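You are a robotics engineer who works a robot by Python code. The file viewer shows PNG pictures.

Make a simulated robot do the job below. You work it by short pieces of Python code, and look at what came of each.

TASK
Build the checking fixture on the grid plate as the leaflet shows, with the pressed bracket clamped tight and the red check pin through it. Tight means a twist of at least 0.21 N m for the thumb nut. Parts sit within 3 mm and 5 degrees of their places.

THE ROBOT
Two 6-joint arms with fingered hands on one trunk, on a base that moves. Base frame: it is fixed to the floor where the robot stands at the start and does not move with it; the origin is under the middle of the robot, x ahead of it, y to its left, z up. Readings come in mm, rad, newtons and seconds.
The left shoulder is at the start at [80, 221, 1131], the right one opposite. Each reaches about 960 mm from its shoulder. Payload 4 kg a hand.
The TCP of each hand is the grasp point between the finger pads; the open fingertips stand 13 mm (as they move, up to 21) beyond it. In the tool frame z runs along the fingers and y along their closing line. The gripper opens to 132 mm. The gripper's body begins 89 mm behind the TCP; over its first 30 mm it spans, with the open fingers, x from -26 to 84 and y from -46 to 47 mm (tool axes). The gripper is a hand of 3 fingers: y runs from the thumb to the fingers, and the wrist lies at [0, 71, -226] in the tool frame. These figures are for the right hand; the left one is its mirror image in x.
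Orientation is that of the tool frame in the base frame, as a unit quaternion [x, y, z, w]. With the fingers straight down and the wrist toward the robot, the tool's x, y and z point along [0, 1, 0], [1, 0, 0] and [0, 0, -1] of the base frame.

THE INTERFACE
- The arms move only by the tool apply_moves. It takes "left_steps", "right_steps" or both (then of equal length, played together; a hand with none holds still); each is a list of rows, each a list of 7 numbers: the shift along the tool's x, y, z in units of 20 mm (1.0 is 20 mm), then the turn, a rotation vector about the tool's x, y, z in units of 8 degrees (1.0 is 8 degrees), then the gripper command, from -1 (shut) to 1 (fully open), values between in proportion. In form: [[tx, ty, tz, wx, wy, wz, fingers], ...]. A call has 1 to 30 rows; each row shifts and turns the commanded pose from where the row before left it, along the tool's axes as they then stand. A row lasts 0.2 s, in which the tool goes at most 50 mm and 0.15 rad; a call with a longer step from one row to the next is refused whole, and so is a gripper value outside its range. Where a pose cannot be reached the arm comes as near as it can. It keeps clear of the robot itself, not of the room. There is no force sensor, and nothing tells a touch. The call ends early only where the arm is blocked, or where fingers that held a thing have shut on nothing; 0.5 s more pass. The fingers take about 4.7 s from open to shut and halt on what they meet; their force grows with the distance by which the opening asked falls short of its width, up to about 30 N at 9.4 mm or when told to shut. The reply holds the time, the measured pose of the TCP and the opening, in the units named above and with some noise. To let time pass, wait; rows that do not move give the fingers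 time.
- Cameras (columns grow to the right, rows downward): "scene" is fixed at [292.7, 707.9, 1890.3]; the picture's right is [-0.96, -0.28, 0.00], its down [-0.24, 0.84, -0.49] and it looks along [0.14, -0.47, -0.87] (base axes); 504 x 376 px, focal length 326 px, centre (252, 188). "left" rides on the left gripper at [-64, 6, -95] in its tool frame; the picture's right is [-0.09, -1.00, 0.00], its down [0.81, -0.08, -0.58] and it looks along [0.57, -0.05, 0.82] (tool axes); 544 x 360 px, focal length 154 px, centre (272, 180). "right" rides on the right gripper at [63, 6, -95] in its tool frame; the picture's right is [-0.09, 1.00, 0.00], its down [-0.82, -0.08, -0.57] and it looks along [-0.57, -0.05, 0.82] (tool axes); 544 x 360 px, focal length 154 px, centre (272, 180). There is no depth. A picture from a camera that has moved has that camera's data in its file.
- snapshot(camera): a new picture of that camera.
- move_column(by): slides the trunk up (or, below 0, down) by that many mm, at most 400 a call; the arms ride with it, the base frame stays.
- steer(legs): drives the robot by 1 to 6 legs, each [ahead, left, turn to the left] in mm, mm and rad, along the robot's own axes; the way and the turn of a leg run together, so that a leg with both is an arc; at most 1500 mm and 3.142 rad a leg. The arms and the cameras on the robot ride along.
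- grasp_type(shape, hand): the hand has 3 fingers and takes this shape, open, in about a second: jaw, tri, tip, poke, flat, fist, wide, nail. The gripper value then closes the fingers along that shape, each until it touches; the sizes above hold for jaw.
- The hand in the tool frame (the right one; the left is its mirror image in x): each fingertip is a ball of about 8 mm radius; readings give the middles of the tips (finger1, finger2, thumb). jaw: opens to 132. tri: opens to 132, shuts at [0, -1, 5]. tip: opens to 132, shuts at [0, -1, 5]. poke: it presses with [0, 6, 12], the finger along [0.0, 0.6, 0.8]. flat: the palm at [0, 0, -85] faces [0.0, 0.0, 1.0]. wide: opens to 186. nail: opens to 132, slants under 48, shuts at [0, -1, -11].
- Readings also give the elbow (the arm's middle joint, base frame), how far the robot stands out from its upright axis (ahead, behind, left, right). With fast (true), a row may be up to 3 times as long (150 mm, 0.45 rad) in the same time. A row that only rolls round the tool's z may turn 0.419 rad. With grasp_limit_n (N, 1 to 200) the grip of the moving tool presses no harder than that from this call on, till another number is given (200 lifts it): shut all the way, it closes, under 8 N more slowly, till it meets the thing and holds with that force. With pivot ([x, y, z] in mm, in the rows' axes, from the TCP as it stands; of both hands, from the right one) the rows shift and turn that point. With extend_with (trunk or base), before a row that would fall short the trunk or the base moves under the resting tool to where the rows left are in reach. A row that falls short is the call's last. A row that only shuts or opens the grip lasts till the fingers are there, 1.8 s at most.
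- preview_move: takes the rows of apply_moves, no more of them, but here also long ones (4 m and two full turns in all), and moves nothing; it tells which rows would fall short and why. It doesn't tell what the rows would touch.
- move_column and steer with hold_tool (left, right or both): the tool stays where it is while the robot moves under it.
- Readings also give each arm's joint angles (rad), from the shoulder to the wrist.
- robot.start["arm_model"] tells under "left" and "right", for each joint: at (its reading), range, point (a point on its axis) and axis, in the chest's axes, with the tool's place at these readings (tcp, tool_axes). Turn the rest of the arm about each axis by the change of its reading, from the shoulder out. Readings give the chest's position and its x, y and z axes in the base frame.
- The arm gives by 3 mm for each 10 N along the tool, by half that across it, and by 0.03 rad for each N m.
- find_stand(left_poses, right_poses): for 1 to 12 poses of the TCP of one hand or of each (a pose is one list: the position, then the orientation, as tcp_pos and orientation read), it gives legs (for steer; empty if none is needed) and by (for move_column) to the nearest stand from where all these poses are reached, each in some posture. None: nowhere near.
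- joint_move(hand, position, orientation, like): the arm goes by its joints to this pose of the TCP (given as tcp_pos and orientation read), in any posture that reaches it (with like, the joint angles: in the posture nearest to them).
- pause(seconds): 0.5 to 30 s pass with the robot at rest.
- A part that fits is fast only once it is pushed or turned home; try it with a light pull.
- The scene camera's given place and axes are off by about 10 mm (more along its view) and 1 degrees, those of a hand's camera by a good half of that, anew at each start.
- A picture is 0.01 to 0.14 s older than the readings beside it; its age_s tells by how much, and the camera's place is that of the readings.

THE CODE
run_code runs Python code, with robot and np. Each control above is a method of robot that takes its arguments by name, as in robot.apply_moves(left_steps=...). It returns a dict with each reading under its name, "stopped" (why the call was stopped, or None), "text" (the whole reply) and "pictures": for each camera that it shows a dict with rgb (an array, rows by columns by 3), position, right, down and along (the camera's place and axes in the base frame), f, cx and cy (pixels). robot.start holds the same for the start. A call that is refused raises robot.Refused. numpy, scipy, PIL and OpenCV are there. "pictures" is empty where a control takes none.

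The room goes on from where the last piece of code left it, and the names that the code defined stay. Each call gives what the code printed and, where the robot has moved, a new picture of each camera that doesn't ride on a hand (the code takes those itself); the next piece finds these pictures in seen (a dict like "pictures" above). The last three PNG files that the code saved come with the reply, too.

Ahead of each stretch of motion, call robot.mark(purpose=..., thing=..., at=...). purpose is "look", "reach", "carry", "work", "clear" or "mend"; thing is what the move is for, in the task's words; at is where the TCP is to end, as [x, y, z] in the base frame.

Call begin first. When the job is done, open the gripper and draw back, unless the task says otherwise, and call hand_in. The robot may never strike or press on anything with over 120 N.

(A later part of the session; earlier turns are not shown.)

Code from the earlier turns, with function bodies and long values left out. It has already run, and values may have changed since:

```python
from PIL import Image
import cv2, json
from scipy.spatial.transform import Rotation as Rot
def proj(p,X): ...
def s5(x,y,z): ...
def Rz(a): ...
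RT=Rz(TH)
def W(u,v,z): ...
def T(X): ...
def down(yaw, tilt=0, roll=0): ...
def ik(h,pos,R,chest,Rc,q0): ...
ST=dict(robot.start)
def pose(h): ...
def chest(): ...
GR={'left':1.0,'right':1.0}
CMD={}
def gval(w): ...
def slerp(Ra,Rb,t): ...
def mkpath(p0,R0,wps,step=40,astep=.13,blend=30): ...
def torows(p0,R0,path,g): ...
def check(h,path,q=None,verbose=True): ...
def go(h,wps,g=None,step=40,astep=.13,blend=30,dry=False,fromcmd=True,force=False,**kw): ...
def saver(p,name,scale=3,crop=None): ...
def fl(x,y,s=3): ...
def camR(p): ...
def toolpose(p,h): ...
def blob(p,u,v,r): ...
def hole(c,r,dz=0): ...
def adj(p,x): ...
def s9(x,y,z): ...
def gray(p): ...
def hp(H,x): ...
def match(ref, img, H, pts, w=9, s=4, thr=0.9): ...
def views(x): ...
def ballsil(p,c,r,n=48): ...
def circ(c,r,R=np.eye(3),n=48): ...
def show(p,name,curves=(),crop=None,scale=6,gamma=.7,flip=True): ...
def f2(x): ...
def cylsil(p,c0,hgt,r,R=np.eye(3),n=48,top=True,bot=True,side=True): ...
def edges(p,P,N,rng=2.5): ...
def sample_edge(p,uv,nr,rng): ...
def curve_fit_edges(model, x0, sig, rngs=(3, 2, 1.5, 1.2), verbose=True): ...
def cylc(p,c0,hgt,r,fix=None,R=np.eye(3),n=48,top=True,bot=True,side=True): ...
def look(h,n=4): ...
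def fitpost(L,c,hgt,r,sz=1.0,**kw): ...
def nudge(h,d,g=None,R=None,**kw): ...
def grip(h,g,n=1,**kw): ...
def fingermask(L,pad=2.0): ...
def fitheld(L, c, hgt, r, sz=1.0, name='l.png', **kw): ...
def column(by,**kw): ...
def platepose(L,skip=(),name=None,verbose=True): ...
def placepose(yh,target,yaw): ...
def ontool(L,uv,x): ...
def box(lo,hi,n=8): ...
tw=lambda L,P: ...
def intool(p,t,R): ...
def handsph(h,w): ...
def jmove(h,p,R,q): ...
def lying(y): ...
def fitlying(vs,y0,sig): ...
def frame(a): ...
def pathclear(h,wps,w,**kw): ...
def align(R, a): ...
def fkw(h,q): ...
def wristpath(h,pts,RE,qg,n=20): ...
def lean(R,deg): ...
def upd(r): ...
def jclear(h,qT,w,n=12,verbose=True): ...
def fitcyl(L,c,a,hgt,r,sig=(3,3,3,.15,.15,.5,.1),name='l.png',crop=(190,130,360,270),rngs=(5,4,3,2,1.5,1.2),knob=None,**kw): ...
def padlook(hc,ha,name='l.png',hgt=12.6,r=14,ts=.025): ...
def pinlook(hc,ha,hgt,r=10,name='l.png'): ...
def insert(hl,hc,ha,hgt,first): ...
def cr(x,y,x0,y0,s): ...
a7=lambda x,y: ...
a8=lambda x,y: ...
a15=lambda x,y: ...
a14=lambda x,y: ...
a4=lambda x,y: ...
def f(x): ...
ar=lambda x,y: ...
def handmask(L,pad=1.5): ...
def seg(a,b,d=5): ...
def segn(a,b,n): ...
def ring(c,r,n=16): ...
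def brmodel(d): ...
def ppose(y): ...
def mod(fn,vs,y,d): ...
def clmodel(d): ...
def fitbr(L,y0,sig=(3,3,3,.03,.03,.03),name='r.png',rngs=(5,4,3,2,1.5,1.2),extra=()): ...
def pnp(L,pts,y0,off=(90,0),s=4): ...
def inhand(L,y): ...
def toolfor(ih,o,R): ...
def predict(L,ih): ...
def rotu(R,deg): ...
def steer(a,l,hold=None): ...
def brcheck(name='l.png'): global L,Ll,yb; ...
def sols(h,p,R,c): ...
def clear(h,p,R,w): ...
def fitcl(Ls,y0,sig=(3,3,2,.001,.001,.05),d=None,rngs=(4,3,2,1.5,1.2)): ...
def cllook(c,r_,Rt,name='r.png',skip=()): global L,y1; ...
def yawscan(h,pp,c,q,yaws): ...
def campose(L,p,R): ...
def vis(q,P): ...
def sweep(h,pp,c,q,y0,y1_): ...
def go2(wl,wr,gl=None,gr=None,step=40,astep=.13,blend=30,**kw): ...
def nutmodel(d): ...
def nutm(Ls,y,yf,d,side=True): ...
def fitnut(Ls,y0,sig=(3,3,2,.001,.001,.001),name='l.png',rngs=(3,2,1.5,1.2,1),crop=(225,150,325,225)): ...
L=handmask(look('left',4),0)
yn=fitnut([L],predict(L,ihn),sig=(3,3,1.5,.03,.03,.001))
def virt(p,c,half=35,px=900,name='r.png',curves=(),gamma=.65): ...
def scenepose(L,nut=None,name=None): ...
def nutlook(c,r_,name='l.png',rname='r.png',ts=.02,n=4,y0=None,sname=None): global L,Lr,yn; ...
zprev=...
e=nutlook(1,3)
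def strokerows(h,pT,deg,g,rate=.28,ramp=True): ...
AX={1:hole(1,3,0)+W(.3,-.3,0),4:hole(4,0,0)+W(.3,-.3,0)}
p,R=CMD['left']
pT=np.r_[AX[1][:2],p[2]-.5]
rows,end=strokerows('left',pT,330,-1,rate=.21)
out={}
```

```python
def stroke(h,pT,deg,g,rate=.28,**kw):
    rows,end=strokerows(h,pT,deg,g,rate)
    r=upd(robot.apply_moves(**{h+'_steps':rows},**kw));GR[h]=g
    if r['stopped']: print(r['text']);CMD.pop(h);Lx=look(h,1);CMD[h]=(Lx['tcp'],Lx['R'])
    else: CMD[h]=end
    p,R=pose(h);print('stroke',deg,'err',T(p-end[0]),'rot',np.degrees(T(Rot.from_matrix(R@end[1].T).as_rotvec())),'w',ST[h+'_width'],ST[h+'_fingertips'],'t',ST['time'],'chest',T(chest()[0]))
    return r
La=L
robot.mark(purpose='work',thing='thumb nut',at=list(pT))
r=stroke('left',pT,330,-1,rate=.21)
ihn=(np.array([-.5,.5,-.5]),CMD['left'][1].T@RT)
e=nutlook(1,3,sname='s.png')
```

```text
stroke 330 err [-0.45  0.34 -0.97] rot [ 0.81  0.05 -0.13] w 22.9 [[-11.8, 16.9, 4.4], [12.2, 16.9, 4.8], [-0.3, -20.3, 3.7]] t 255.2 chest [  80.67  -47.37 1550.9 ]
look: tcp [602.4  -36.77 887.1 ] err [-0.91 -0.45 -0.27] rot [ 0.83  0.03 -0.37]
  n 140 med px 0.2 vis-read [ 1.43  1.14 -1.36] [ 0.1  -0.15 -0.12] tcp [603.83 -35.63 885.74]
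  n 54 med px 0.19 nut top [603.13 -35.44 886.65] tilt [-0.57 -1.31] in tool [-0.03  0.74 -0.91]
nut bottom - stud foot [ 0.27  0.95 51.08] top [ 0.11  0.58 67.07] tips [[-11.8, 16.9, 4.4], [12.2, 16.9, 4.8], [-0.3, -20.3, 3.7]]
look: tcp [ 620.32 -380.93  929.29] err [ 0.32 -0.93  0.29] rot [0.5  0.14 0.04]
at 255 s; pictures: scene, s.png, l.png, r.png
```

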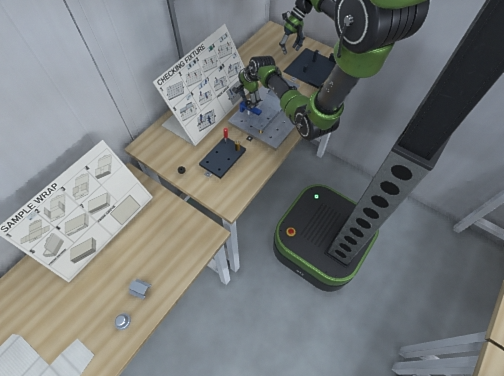

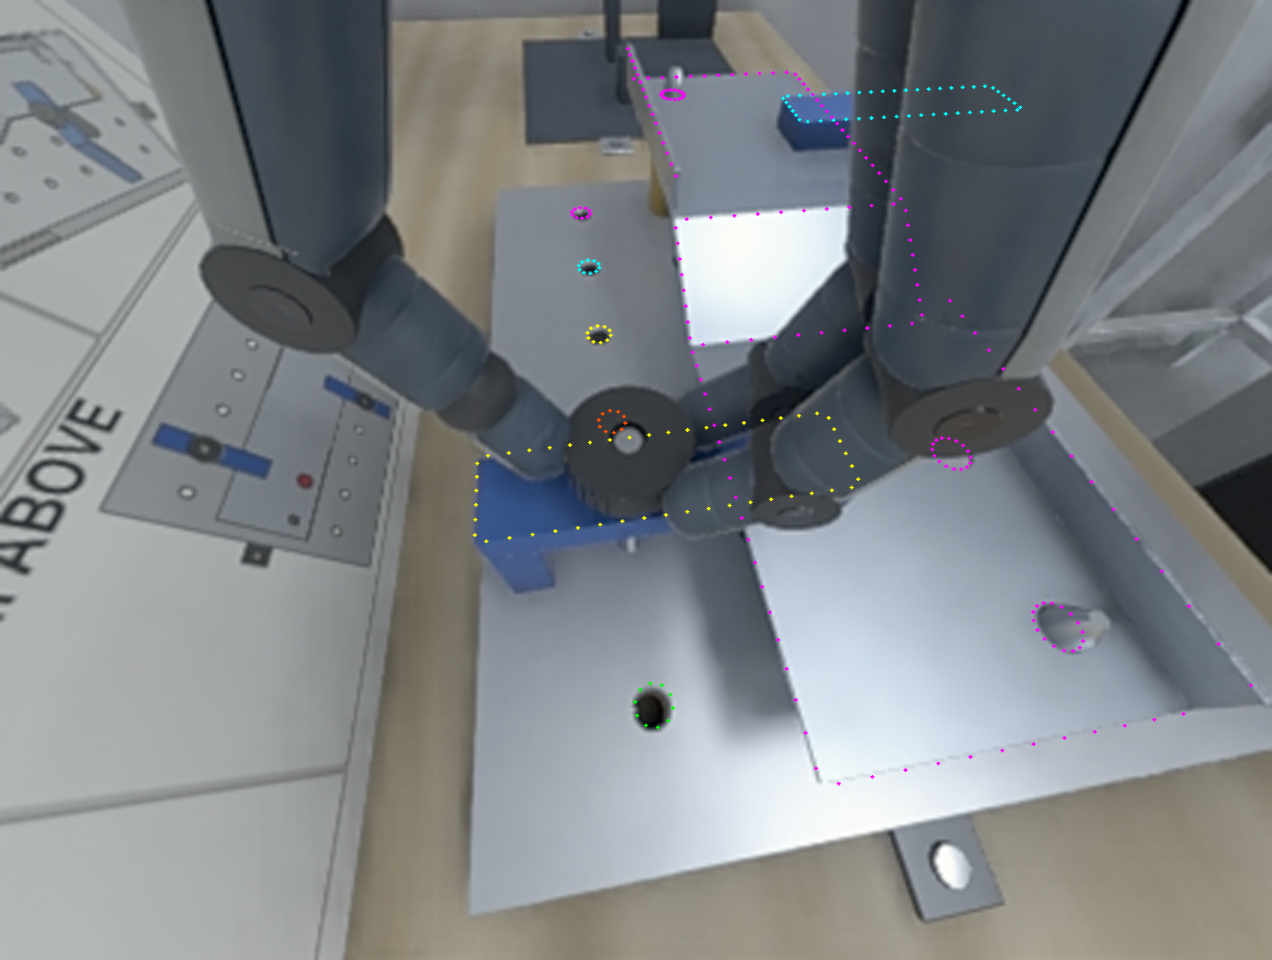

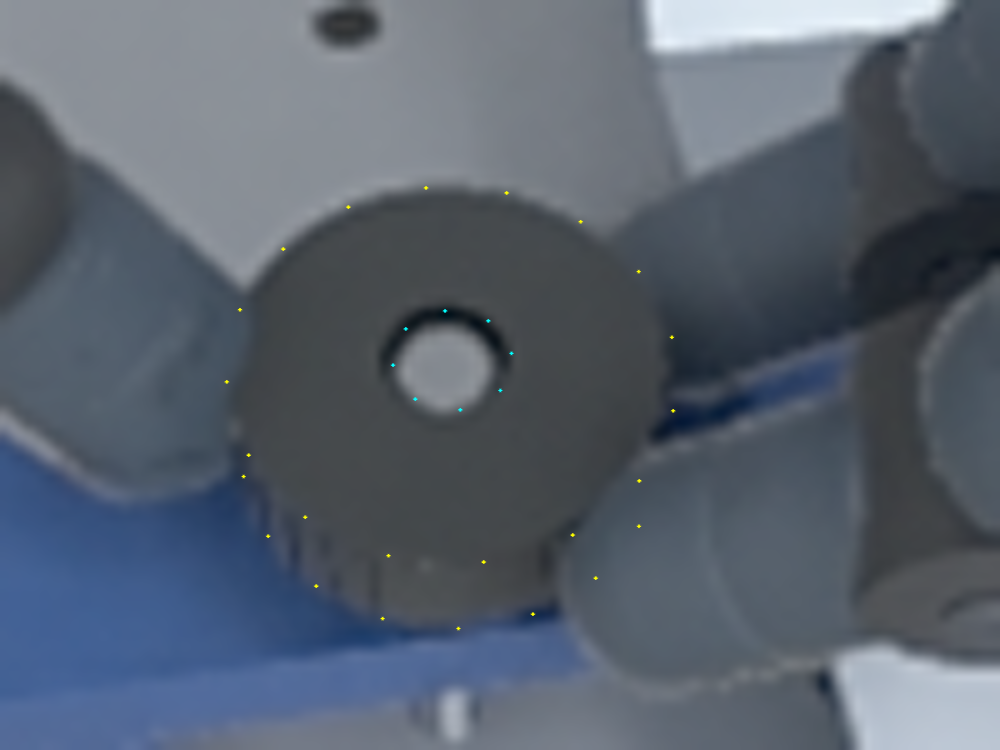

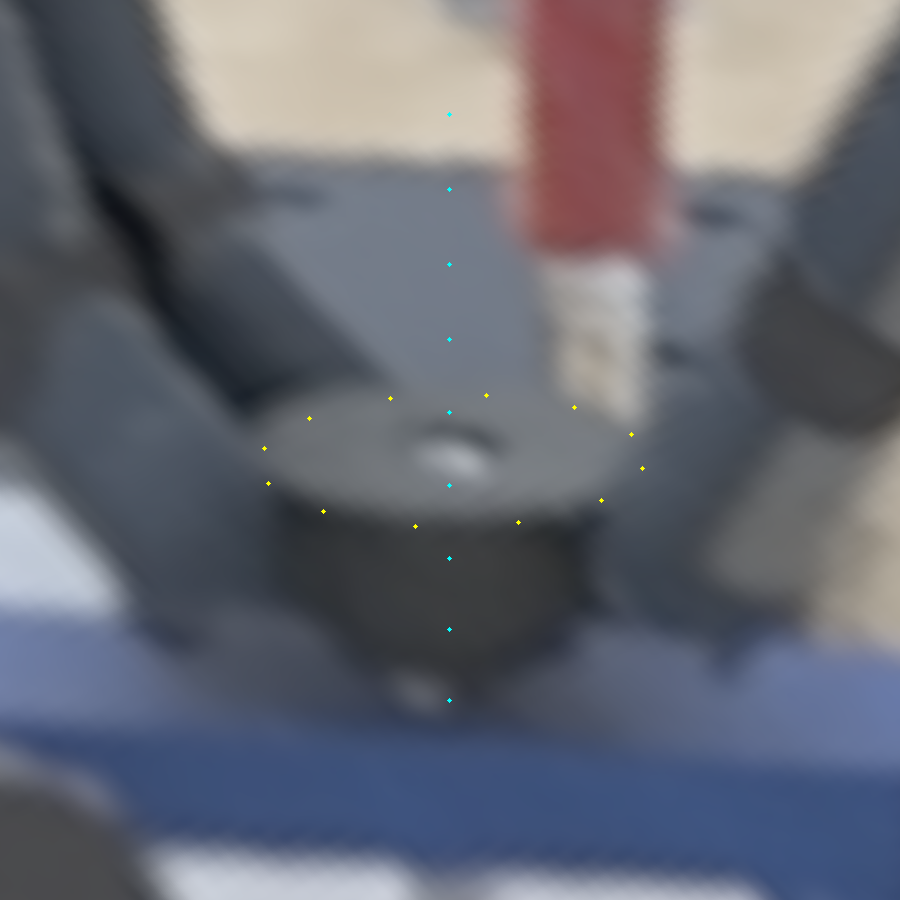

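```python
def rewind(h,pT,deg,w=42,rate=.40,close=True,**kw):
    rows,end=strokerows(h,pT,-deg,gval(w),rate)
    rows=[[0,0,0,0,0,0,gval(w)]]+rows+([[0,0,0,0,0,0,-1]] if close else [])
    r=upd(robot.apply_moves(**{h+'_steps':rows},**kw));GR[h]=rows[-1][6]
    assert not r['stopped'],r['text']
    CMD[h]=end;p,R=pose(h);print('rewind err',T(p-end[0]),'w',ST[h+'_width'],ST[h+'_fingertips'],'t',ST['time'])
    return r
pT=np.r_[AX[1][:2],887.0]
r=rewind('left',pT,330,grasp_limit_n=9)
e=nutlook(1,3,name='s.png',rname=None)
if abs(T(L['R']@ihn[0])[2])<3 and 21<ST['left_width']<27:
    r=stroke('left',pT-[0,0,.6],330,-1,rate=.3)
    e=nutlook(1,3)
```

```text
rewind err [-1.4  -0.85 -2.  ] w 24.3 [[-11.7, 15.9, 4.1], [12.3, 15.7, 4.9], [-0.3, -23.2, 2.8]] t 261.8
look: tcp [602.31 -34.98 886.63] err [-1.    1.34 -0.37] rot [0.25 0.07 0.05]
  n 151 med px 0.2 vis-read [-0.55 -0.48 -2.13] [ 0.   -0.37 -0.04] tcp [601.76 -35.46 884.49]
  n 60 med px 0.25 nut top [603.45 -36.04 886.48] tilt [-0.54 -1.88] in tool [-0.73 -1.62 -2.  ]
nut bottom - stud foot [ 0.59  0.5  50.9 ] top [ 0.44 -0.02 66.89] tips [[-11.7, 15.9, 4.1], [12.3, 15.7, 4.9], [-0.3, -23.2, 2.8]]
stroke 330 err [-1.14 -1.29 -1.8 ] rot [-0.09  0.08  0.23] w 22.4 [[-11.7, 15.9, 4.1], [12.3, 15.7, 4.9], [0.3, -23.0, 3.7]] t 267.2 chest [  80.44  -47.34 1550.9 ]
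look: tcp [602.18 -35.92 885.52] err [-1.14  0.41 -0.88] rot [-0.09  0.1   0.04]
  n 146 med px 0.18 vis-read [-0.04  0.02 -1.65] [ 0.12 -0.13 -0.08] tcp [602.14 -35.9  883.87]
  n 52 med px 0.23 nut top [602.89 -35.07 885.3 ] tilt [-2.48  0.84] in tool [-0.97 -0.55 -1.43]
nut bottom - stud foot [ 0.57  0.71 49.74] top [-0.12  0.95 65.72] tips [[-11.7, 15.9, 4.1], [12.3, 15.7, 4.9], [0.3, -23.0, 3.7]]
look: tcp [ 620.09 -380.9   929.09] err [ 0.09 -0.9   0.09] rot [0.51 0.14 0.04]
at 267 s; pictures: scene, s.png, l.png, r.png
```

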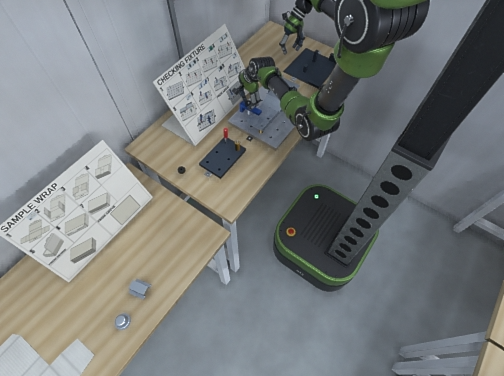

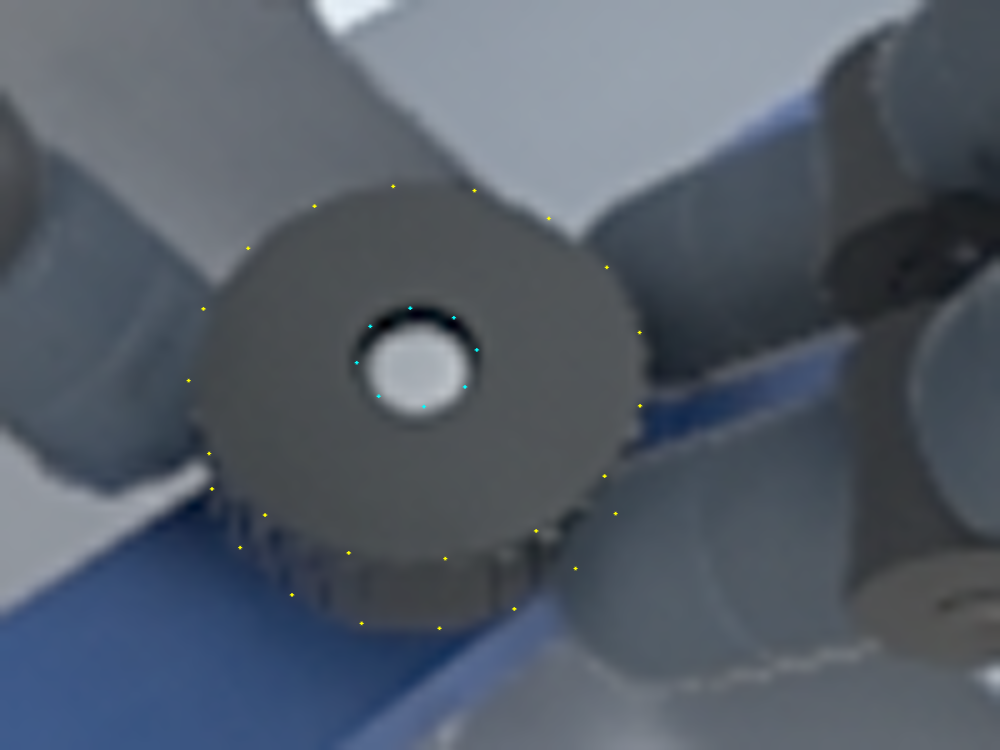

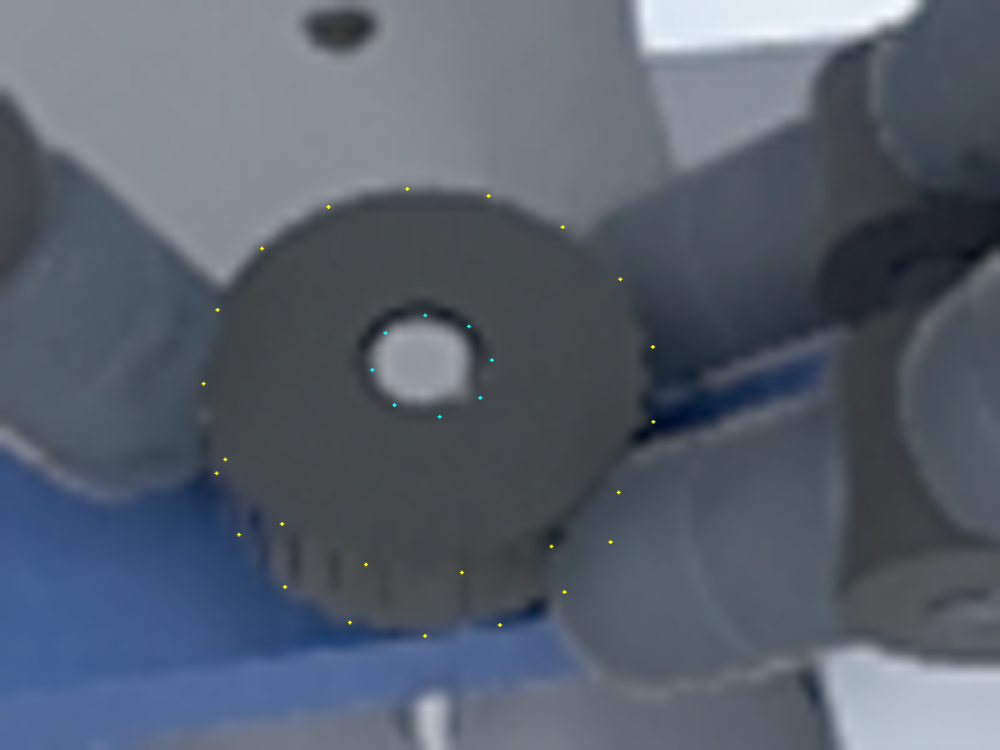

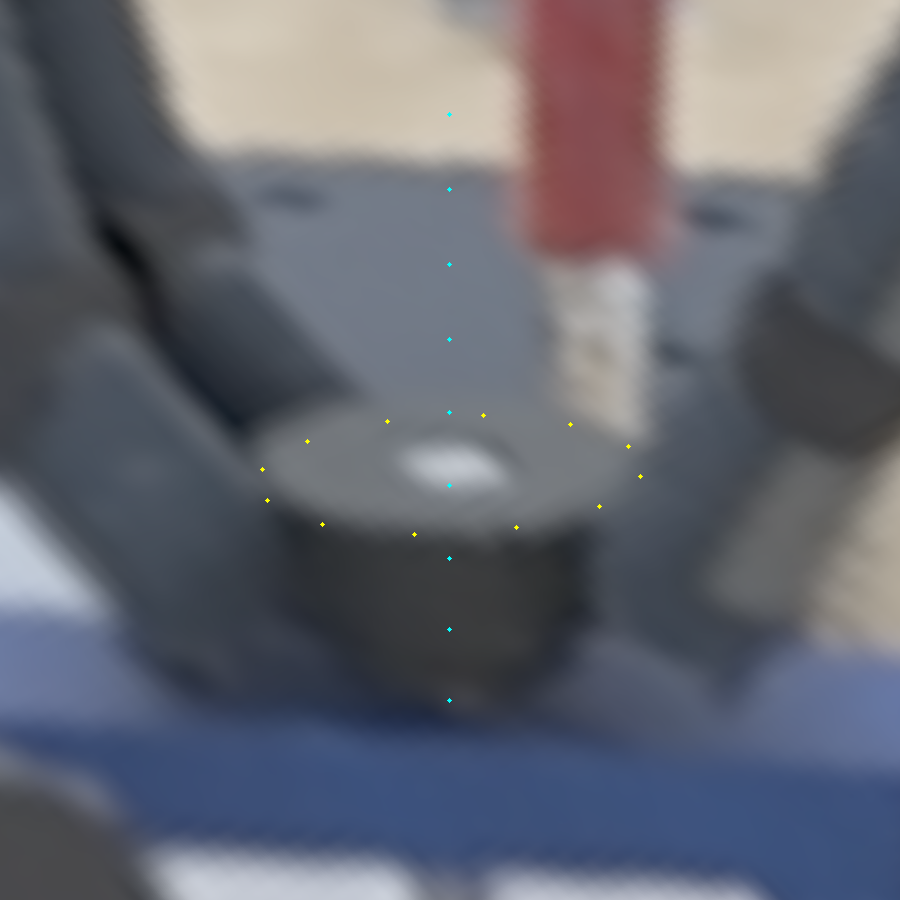

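```python
def cycle(c,r_,z,lim=9,deg=330,off=(1.0,-.5),dz=.7,rate=.3):
    pT=np.r_[AX[c][:2],z]
    r=rewind('left',pT+W(*off,0),deg,grasp_limit_n=lim)
    e=nutlook(c,r_,name='s.png',rname=None,ts=.003)
    assert 20<ST['left_width']<27
    r=stroke('left',pT+W(.5,0,-dz),deg,-1,rate=rate)
    return nutlook(c,r_,ts=.003)
ihn=(np.array([-.5,0,-1]),CMD['left'][1].T@RT)
e=cycle(1,3,886.9)
```

```text
rewind err [-1.49 -2.57 -1.3 ] w 23.3 [[-12.4, 18.6, 5.8], [11.8, 17.9, 5.0], [0.1, -19.2, 3.6]] t 273.3
look: tcp [604.06 -38.25 886.83] err [-0.26 -1.42 -0.07] rot [ 0.1  -0.12  0.07]
  n 159 med px 0.21 vis-read [-0.61  0.88 -1.96] [ 0.05 -0.27 -0.01] tcp [603.45 -37.37 884.87]
  n 48 med px 0.3 nut top [603.14 -36.06 884.49] tilt [-0.04 -0.37] in tool [-0.75  1.12  0.39]
nut bottom - stud foot [ 0.13  0.07 48.91] top [ 0.12 -0.03 64.91] tips [[-12.4, 18.6, 5.8], [11.8, 17.9, 5.0], [0.1, -19.2, 3.6]]
stroke 330 err [-1.47 -1.44  0.3 ] rot [ 0.09 -0.08  0.23] w 22.7 [[-11.8, 18.0, 5.3], [11.9, 17.6, 4.8], [0.1, -21.5, 3.9]] t 278.0 chest [  80.8   -47.74 1550.9 ]
look: tcp [603.41 -37.82 886.41] err [-0.4  -1.49  0.21] rot [0.08 0.01 0.12]
  n 147 med px 0.21 vis-read [ 0.11  1.43 -1.88] [ 0.16 -0.2  -0.01] tcp [603.53 -36.39 884.53]
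  n 62 med px 0.14 nut top [603.58 -35.77 883.54] tilt [ 0.16 -0.3 ] in tool [-0.61  0.09  1.  ]
nut bottom - stud foot [ 0.51  0.33 47.96] top [ 0.56  0.25 63.96] tips [[-11.8, 18.0, 5.3], [11.9, 17.6, 4.8], [0.1, -21.5, 3.9]]
look: tcp [ 620.13 -381.28  929.1 ] err [ 0.13 -1.28  0.1 ] rot [0.52 0.15 0.03]
at 278 s; pictures: scene, s.png, l.png, r.png
```

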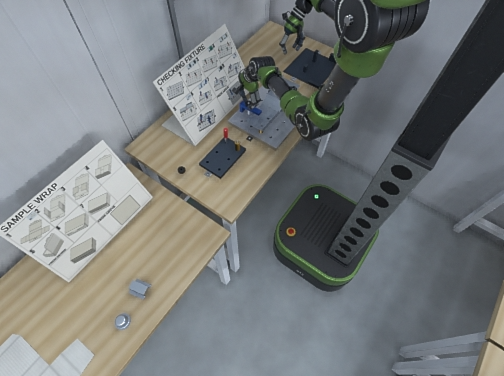

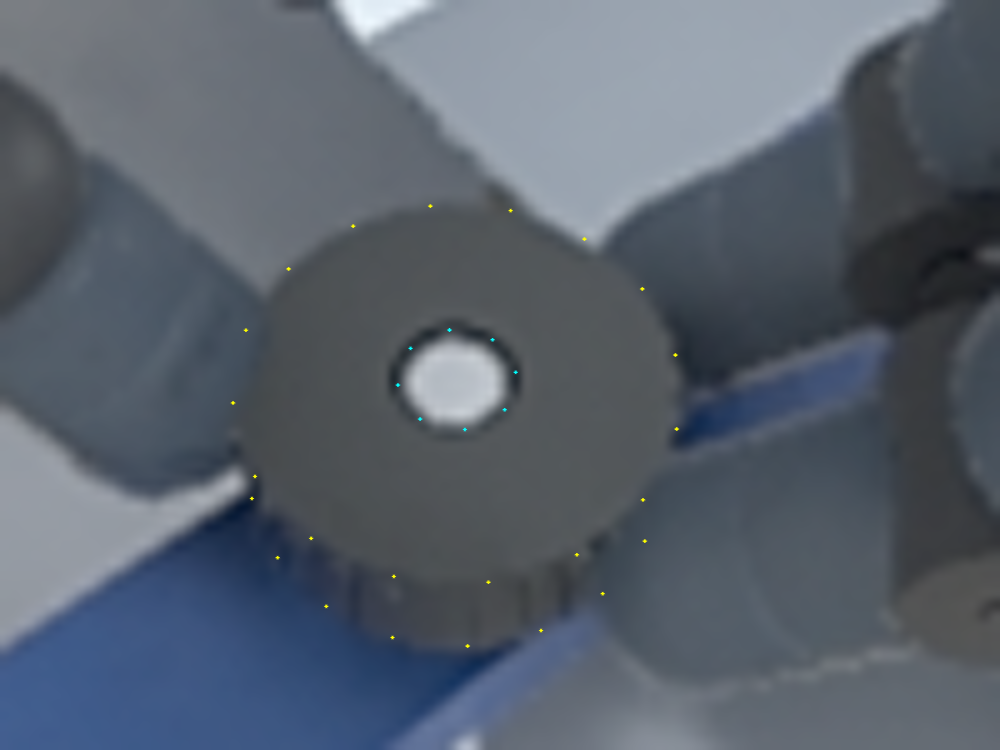

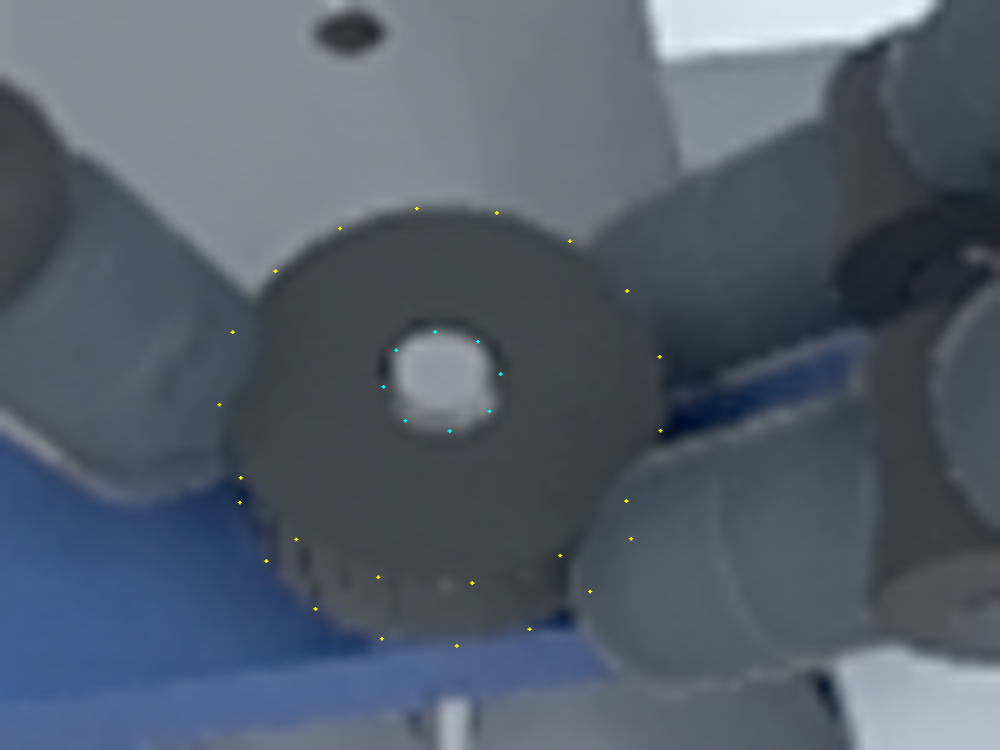

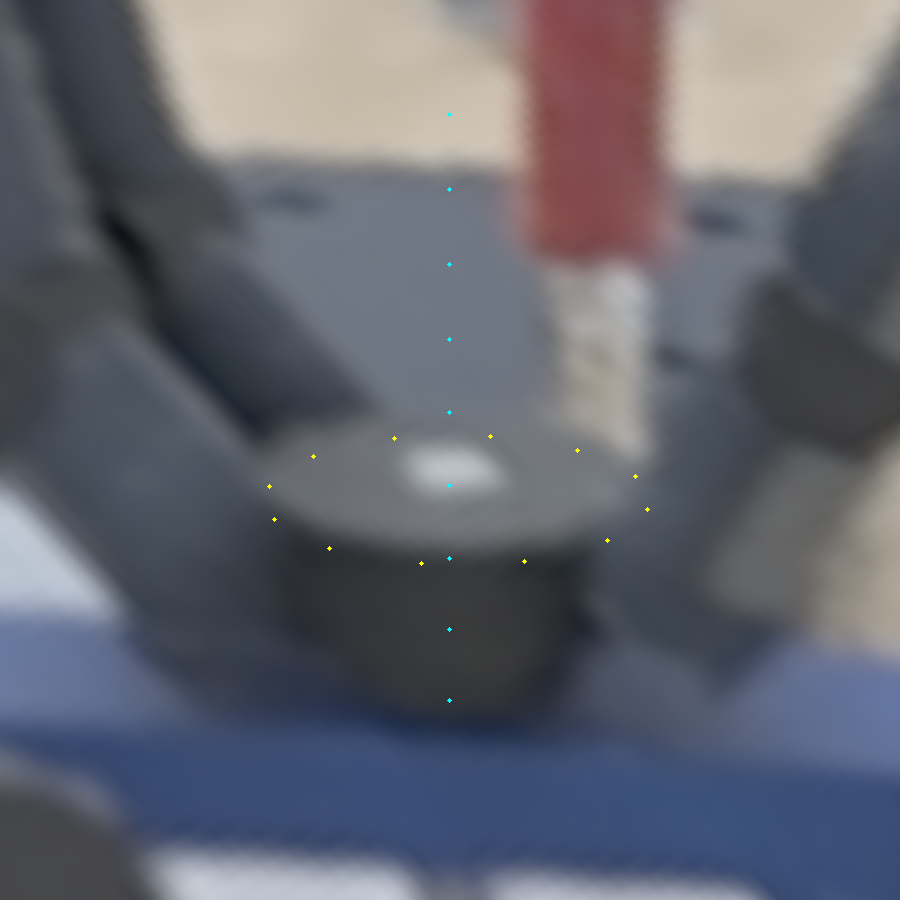

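```python
from scipy.ndimage import gaussian_filter1d
def nuth(Lr,c,r_,z0):
    # height of the nut's top from the front edge of its top face, seen from the side
    o=hole(c,r_,0);d=Lr['position']-o;d[2]=0;d/=np.linalg.norm(d);e_=np.cross([0,0,1],d)
    zs=np.arange(z0-6,z0+6,.05);g=np.asarray(Lr['rgb'],'float32').mean(2);pr=[]
    for t in np.linspace(-.5,.5,21):
        P=o+15.2*(d*np.cos(t)+e_*np.sin(t))+zs[:,None]*[0,0,1];uv=(proj(Lr,P)-.5).astype('float32')
        pr.append(cv2.remap(g,uv[:,:1].copy(),uv[:,1:].copy(),cv2.INTER_CUBIC)[:,0])
    gr=np.abs(gaussian_filter1d(np.mean(pr,0),10,order=1));w=np.clip(gr-.5*gr.max(),0,None)
    return round(float((w*zs).sum()/w.sum()),2)
print(nuth(Lr,1,3,65))
e=cycle(1,3,885.8,off=(.7,-.1));print(nuth(Lr,1,3,65))
```

```text
66.05
rewind err [-1.49 -2.13  0.1 ] w 21.3 [[-12.1, 18.5, 4.3], [12.0, 18.0, 5.5], [0.3, -19.8, 4.0]] t 284.2
look: tcp [604.65 -37.62 888.13] err [ 0.63 -1.2   2.33] rot [ 0.06 -0.03  0.29]
  n 159 med px 0.2 vis-read [-0.83  0.32 -3.13] [ 0.04 -0.31 -0.08] tcp [603.82 -37.3  884.99]
  n 49 med px 0.28 nut top [603.21 -35.62 883.97] tilt [ 0.15 -0.27] in tool [-0.82  1.58  1.04]
nut bottom - stud foot [ 0.15  0.48 48.39] top [ 0.19  0.4  64.39] tips [[-12.1, 18.5, 4.3], [12.0, 18.0, 5.5], [0.3, -19.8, 4.0]]
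stroke 330 err [-0.35 -0.72  0.5 ] rot [-0.01  0.16  0.49] w 22.7 [[-12.0, 18.1, 5.3], [12.0, 17.5, 5.1], [0.3, -19.8, 4.0]] t 288.9 chest [  80.45  -47.66 1550.9 ]
look: tcp [605.07 -35.89 884.1 ] err [ 1.25  0.43 -1.  ] rot [0.1  0.13 0.41]
  n 143 med px 0.19 vis-read [-0.81 -0.62 -0.8 ] [ 0.16 -0.21  0.  ] tcp [604.26 -36.51 883.3 ]
  n 61 med px 0.23 nut top [603.73 -35.73 882.44] tilt [ 0.31 -0.28] in tool [-0.64  0.68  0.86]
nut bottom - stud foot [ 0.63  0.37 46.86] top [ 0.72  0.29 62.86] tips [[-12.0, 18.1, 5.3], [12.0, 17.5, 5.1], [0.3, -19.8, 4.0]]
look: tcp [ 619.93 -381.25  929.19] err [-0.07 -1.25  0.19] rot [0.52 0.14 0.03]
65.26
at 289 s; pictures: scene, s.png, l.png, r.png
```

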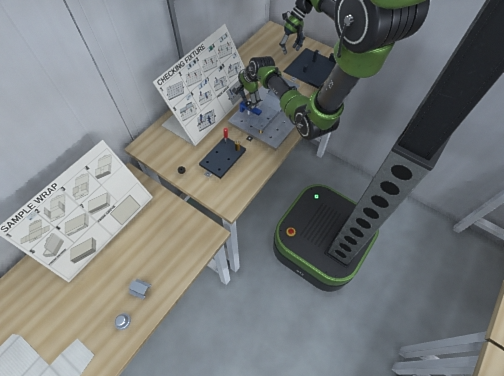

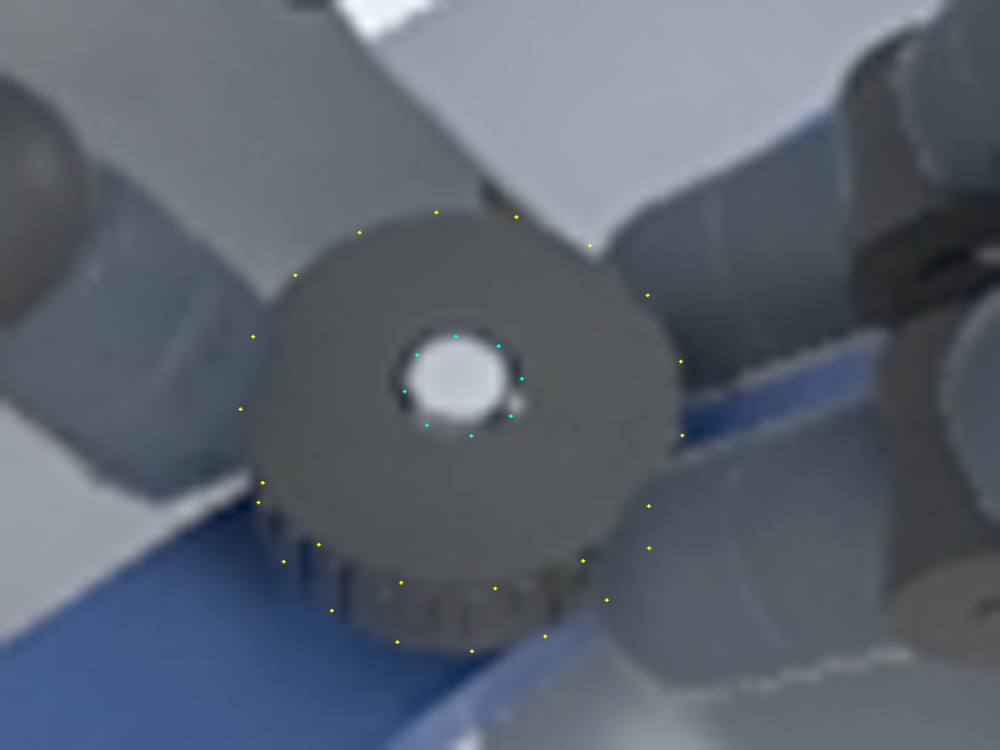

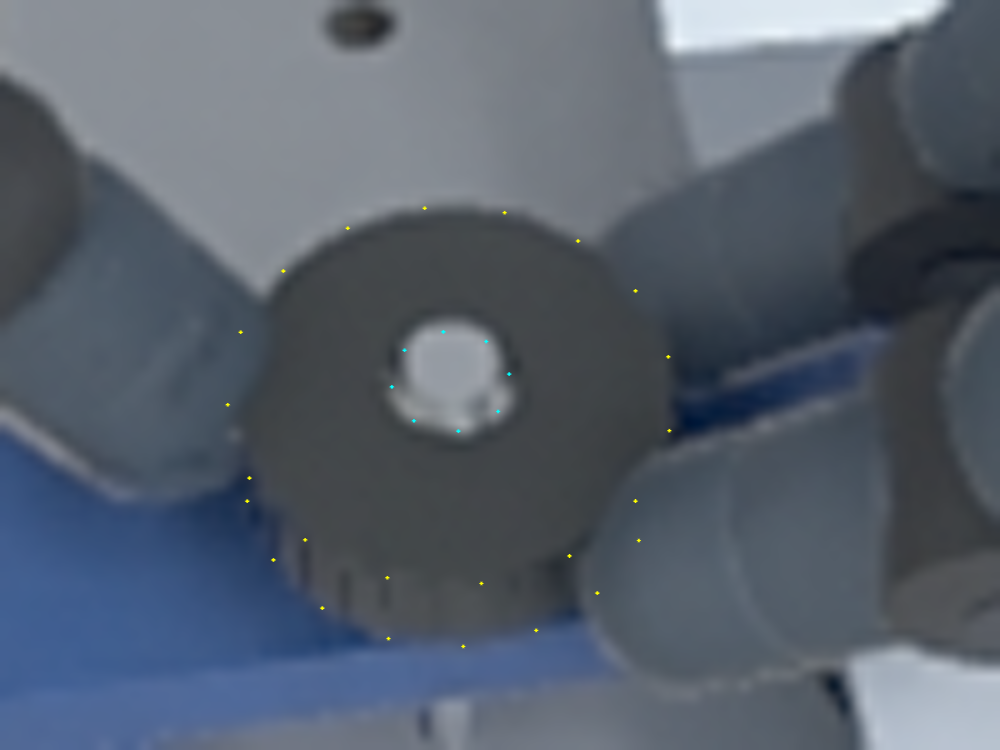

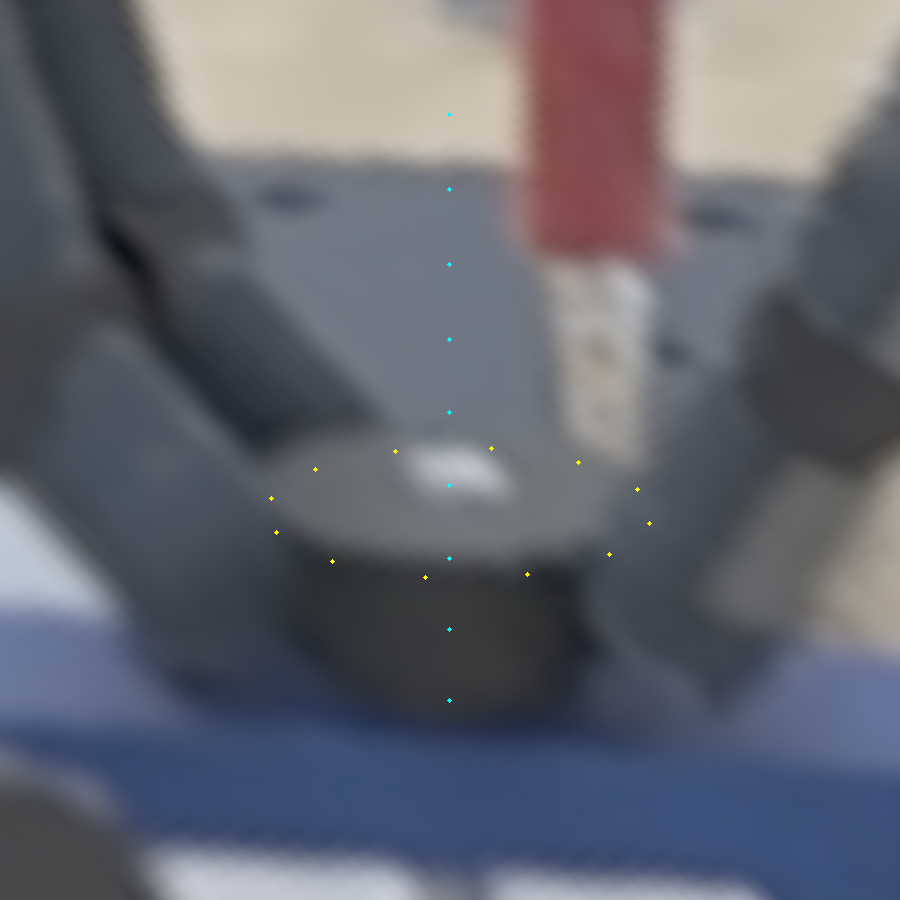

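```python
def strip(L,y):
    o=W(*y[:3]);d=L['R']@[-1,0,0];d[2]=0;d/=np.linalg.norm(d);e_=np.cross([0,0,1],d)
    th=np.radians(np.arange(-75,45,.25));zs=np.arange(3,-13,-.25)
    P=o+15.2*(np.cos(th)[None,:,None]*d+np.sin(th)[None,:,None]*e_)+zs[:,None,None]*[0,0,1]
    uv=(proj(L,P.reshape(-1,3))-.5).astype('float32').reshape(len(zs),len(th),2)
    return cv2.remap(np.asarray(L['rgb'],'float32').mean(2),uv[...,0],uv[...,1],cv2.INTER_CUBIC)
def showstrips(S,name='s.png'):
    ims=[]
    for s in S:
        im=np.clip((s-np.median(s[20:45]))*7+128,0,255);im[:3,::40]=255;ims+=[im,np.zeros((2,s.shape[1]))]
    Image.fromarray(cv2.resize(np.vstack(ims).astype('uint8'),None,fx=2.5,fy=2,interpolation=cv2.INTER_LINEAR)).save(name)
def phase(s,N=None):
    pr=s[22:44].mean(0);pr=pr-gaussian_filter1d(pr,20);th=np.radians(np.arange(-75,45,.25));w=np.clip(1-((np.degrees(th)+15)/50)**4,0,1)
    Ns=np.arange(16,64);F=np.array([(pr*w*np.exp(-1j*n*th)).sum() for n in Ns])
    if N is None: k=np.argsort(-np.abs(F))[:4];return [(int(Ns[i]),round(abs(F[i]))) for i in k]
    f=F[N-16];return round(float(-np.degrees(np.angle(f))/N),2),round(abs(f))
def yawof(R): x=T(R[:,0]);return np.degrees(np.arctan2(x[1],x[0]))
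def roll(h,deg,rate=.14,**kw):
    n=int(np.ceil(abs(np.radians(deg))/rate));r=upd(robot.apply_moves(**{h+'_steps':[[0,0,0,0,0,deg/8/n,GR[h]]]*n},**kw))
    assert not r['stopped'],r['text'];CMD[h]=(CMD[h][0],CMD[h][1]@Rz(np.radians(deg)));return r
def knurl(c,r_):
    global ihn
    e=nutlook(c,r_,name='l.png',rname=None,ts=.003,n=10);S.append(strip(L,yn))
    print('>> lag',round((yawof(L['R'])-yawof(CMD['left'][1])+180)%360-180,2),'knurl',phase(S[-1]))
ihn=inhand(L,yn);S=[];print(ST['left_joint angles']);knurl(1,3)
r=roll('left',4);knurl(1,3);showstrips(S)
```

```text
[-0.478, 0.129, 0.0, 1.339, -0.236, -0.799, -2.772]
look: tcp [605.07 -35.89 884.1 ] err [ 1.25  0.43 -1.  ] rot [0.1  0.13 0.41]
  n 144 med px 0.19 vis-read [-0.81 -0.6  -0.8 ] [ 0.15 -0.19  0.01] tcp [604.25 -36.49 883.31]
  n 63 med px 0.2 nut top [603.73 -35.78 882.37] tilt [ 0.35 -0.27] in tool [-0.58  0.66  0.94]
nut bottom - stud foot [ 0.62  0.32 46.79] top [ 0.72  0.24 62.79] tips [[-12.0, 18.1, 5.3], [12.0, 17.5, 5.1], [0.3, -19.8, 4.0]]
>> lag 0.29 knurl [(28, 442), (29, 440), (30, 414), (27, 406)]
look: tcp [604.75 -36.02 885.09] err [ 0.93  0.31 -0.01] rot [-0.   -0.04  0.47]
  n 143 med px 0.2 vis-read [-0.74 -0.49 -1.62] [ 0.14 -0.27 -0.03] tcp [604.01 -36.51 883.47]
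  n 61 med px 0.24 nut top [603.53 -35.88 882.44] tilt [ 0.25 -0.15] in tool [-0.46  0.63  1.03]
nut bottom - stud foot [ 0.45  0.18 46.86] top [ 0.52  0.14 62.86] tips [[-12.0, 18.1, 5.3], [12.0, 17.5, 5.1], [0.3, -19.8, 4.0]]
>> lag 0.33 knurl [(28, 336), (29, 326), (27, 316), (30, 296)]
at 290 s; pictures: scene, l.png, s.png
```

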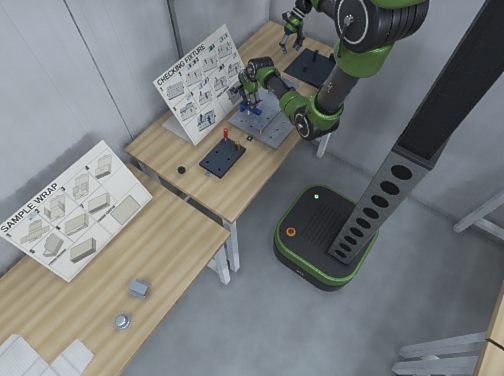

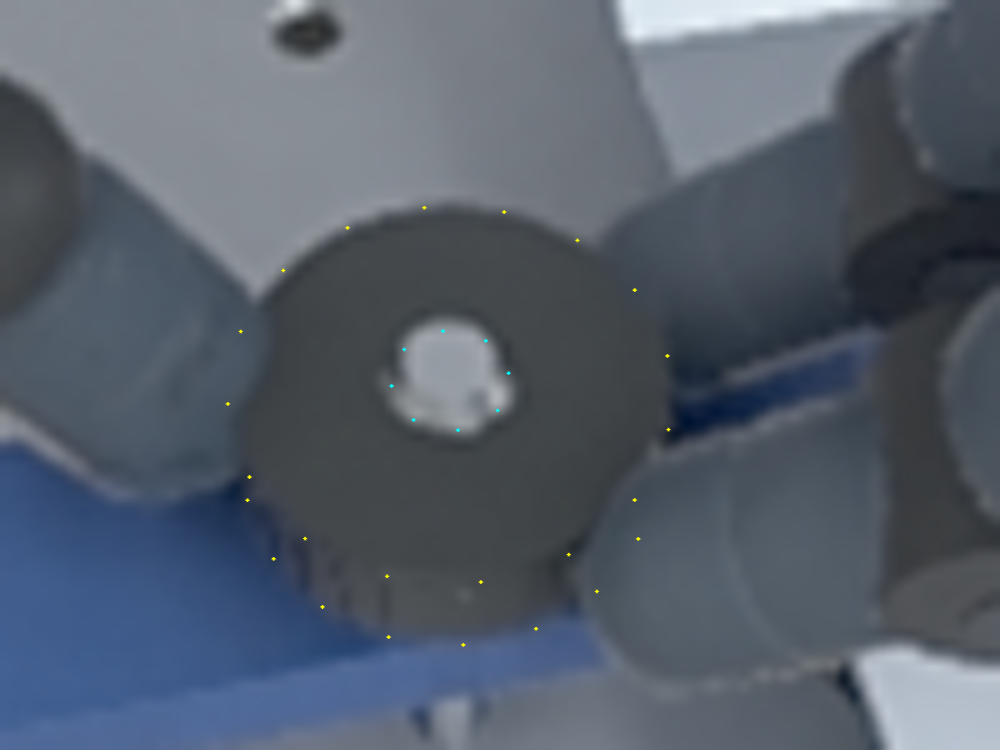

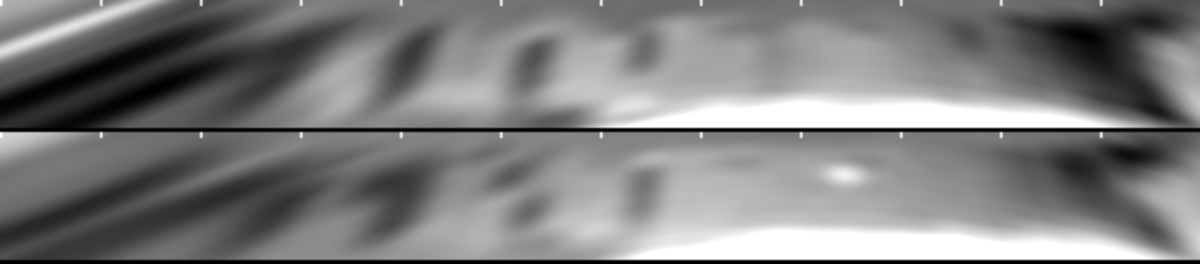

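```python
pT=np.r_[AX[1][:2],884.6]+W(.3,0,0)
r=rewind('left',pT,334,grasp_limit_n=16);S=[];knurl(1,3)
r=stroke('left',pT-[0,0,.3],102,-1,rate=.25);knurl(1,3);showstrips(S)
```

```text
rewind err [-2.26 -1.37 -0.3 ] w 22.7 [[-12.0, 17.7, 5.2], [11.3, 16.6, 5.1], [0.8, -19.3, 3.1]] t 296.2
look: tcp [602.7  -37.23 885.55] err [-0.91 -0.9   0.95] rot [0.11 0.06 0.49]
  n 156 med px 0.2 vis-read [-0.08  0.25 -2.16] [ 0.16 -0.39 -0.04] tcp [602.63 -36.97 883.38]
  n 61 med px 0.3 nut top [603.38 -35.9  882.78] tilt [ 0.26 -0.51] in tool [-1.3   0.17  0.61]
nut bottom - stud foot [ 0.29  0.26 47.2 ] top [ 0.37  0.12 63.19] tips [[-12.0, 17.7, 5.2], [11.3, 16.6, 5.1], [0.8, -19.3, 3.1]]
>> lag 0.3 knurl [(28, 308), (29, 307), (30, 281), (27, 278)]
stroke 102 err [-0.96  0.91  0.3 ] rot [-0.14 -0.07 -0.05] w 22.0 [[-12.0, 17.7, 5.2], [11.3, 16.6, 5.1], [0.8, -19.3, 3.1]] t 298.5 chest [  82.35  -46.44 1550.3 ]
look: tcp [602.52 -35.12 884.61] err [-1.09  1.2   0.31] rot [-0.14 -0.11 -0.06]
  n 117 med px 0.2 vis-read [-0.1  -0.18 -1.6 ] [-0.22 -0.34  0.05] tcp [602.42 -35.3  883.  ]
  n 50 med px 0.31 nut top [603.16 -35.79 881.71] tilt [-0.2  -0.16] in tool [-0.83  0.32  1.29]
nut bottom - stud foot [ 0.2   0.27 46.13] top [ 0.14  0.23 62.13] tips [[-12.0, 17.7, 5.2], [11.3, 16.6, 5.1], [0.8, -19.3, 3.1]]
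>> lag -0.3 knurl [(27, 597), (28, 579), (26, 531), (29, 493)]
at 299 s; pictures: scene, l.png, s.png
```

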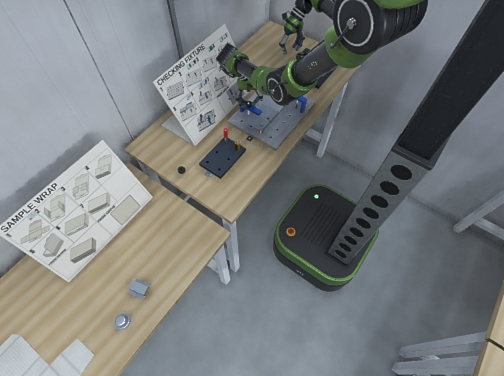

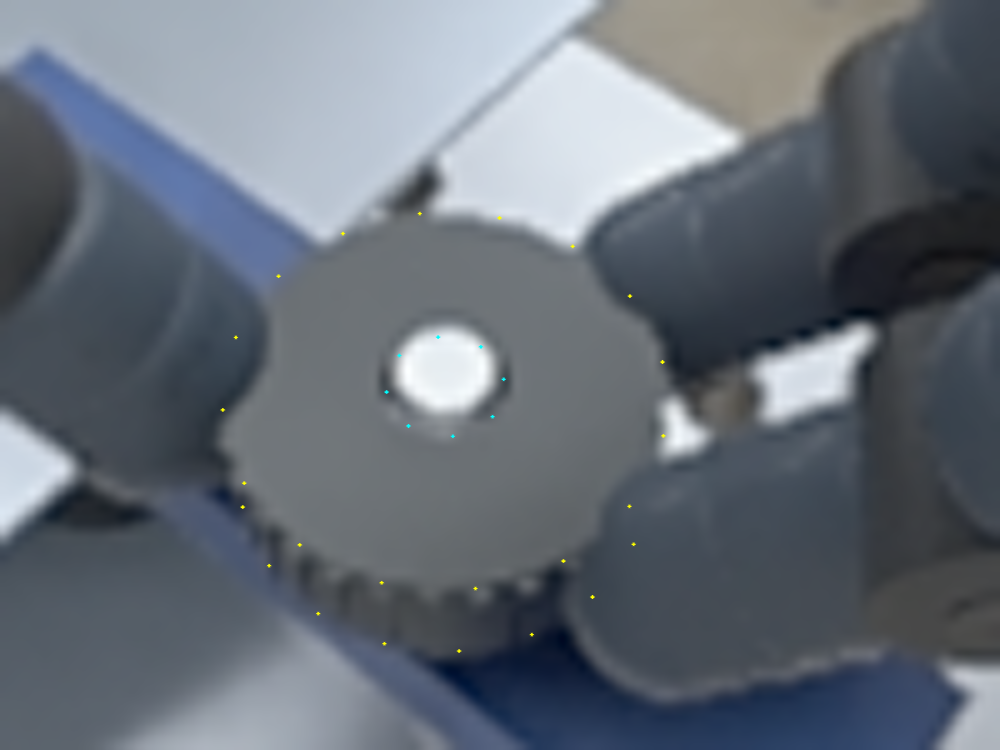

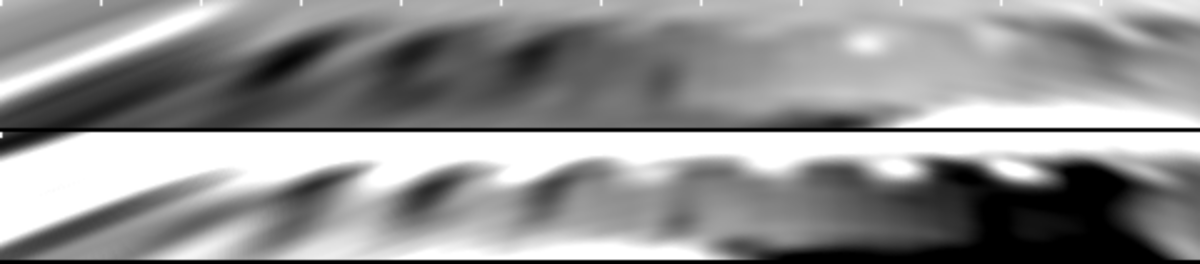

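```python
ihn=inhand(L,yn)
r=stroke('left',pT-[0,0,.8],114,-1,rate=.25);knurl(1,3);showstrips(S)
```

```text
stroke 114 err [-0.28 -0.66 -0.  ] rot [0.05 0.25 1.09] w 22.1 [[-12.0, 17.7, 5.2], [12.0, 17.1, 5.6], [0.0, -21.3, 4.2]] t 300.8 chest [  80.55  -46.77 1551.7 ]
look: tcp [602.8  -34.64 884.67] err [-0.82  1.68  0.87] rot [0.21 0.47 1.01]
  n 122 med px 0.31 vis-read [ 0.83 -1.34 -1.56] [ 0.1  -0.03 -0.03] tcp [603.63 -35.98 883.11]
  n 58 med px 0.15 nut top [604.17 -36.03 881.93] tilt [ 0.63 -0.08] in tool [0.54 0.16 1.18]
nut bottom - stud foot [ 0.98  0.02 46.34] top [ 1.16 -0.   62.34] tips [[-12.0, 17.7, 5.2], [12.0, 17.1, 5.6], [0.0, -21.3, 4.2]]
>> lag 1.02 knurl [(30, 267), (29, 249), (31, 243), (28, 208)]
at 301 s; pictures: scene, l.png, s.png
```

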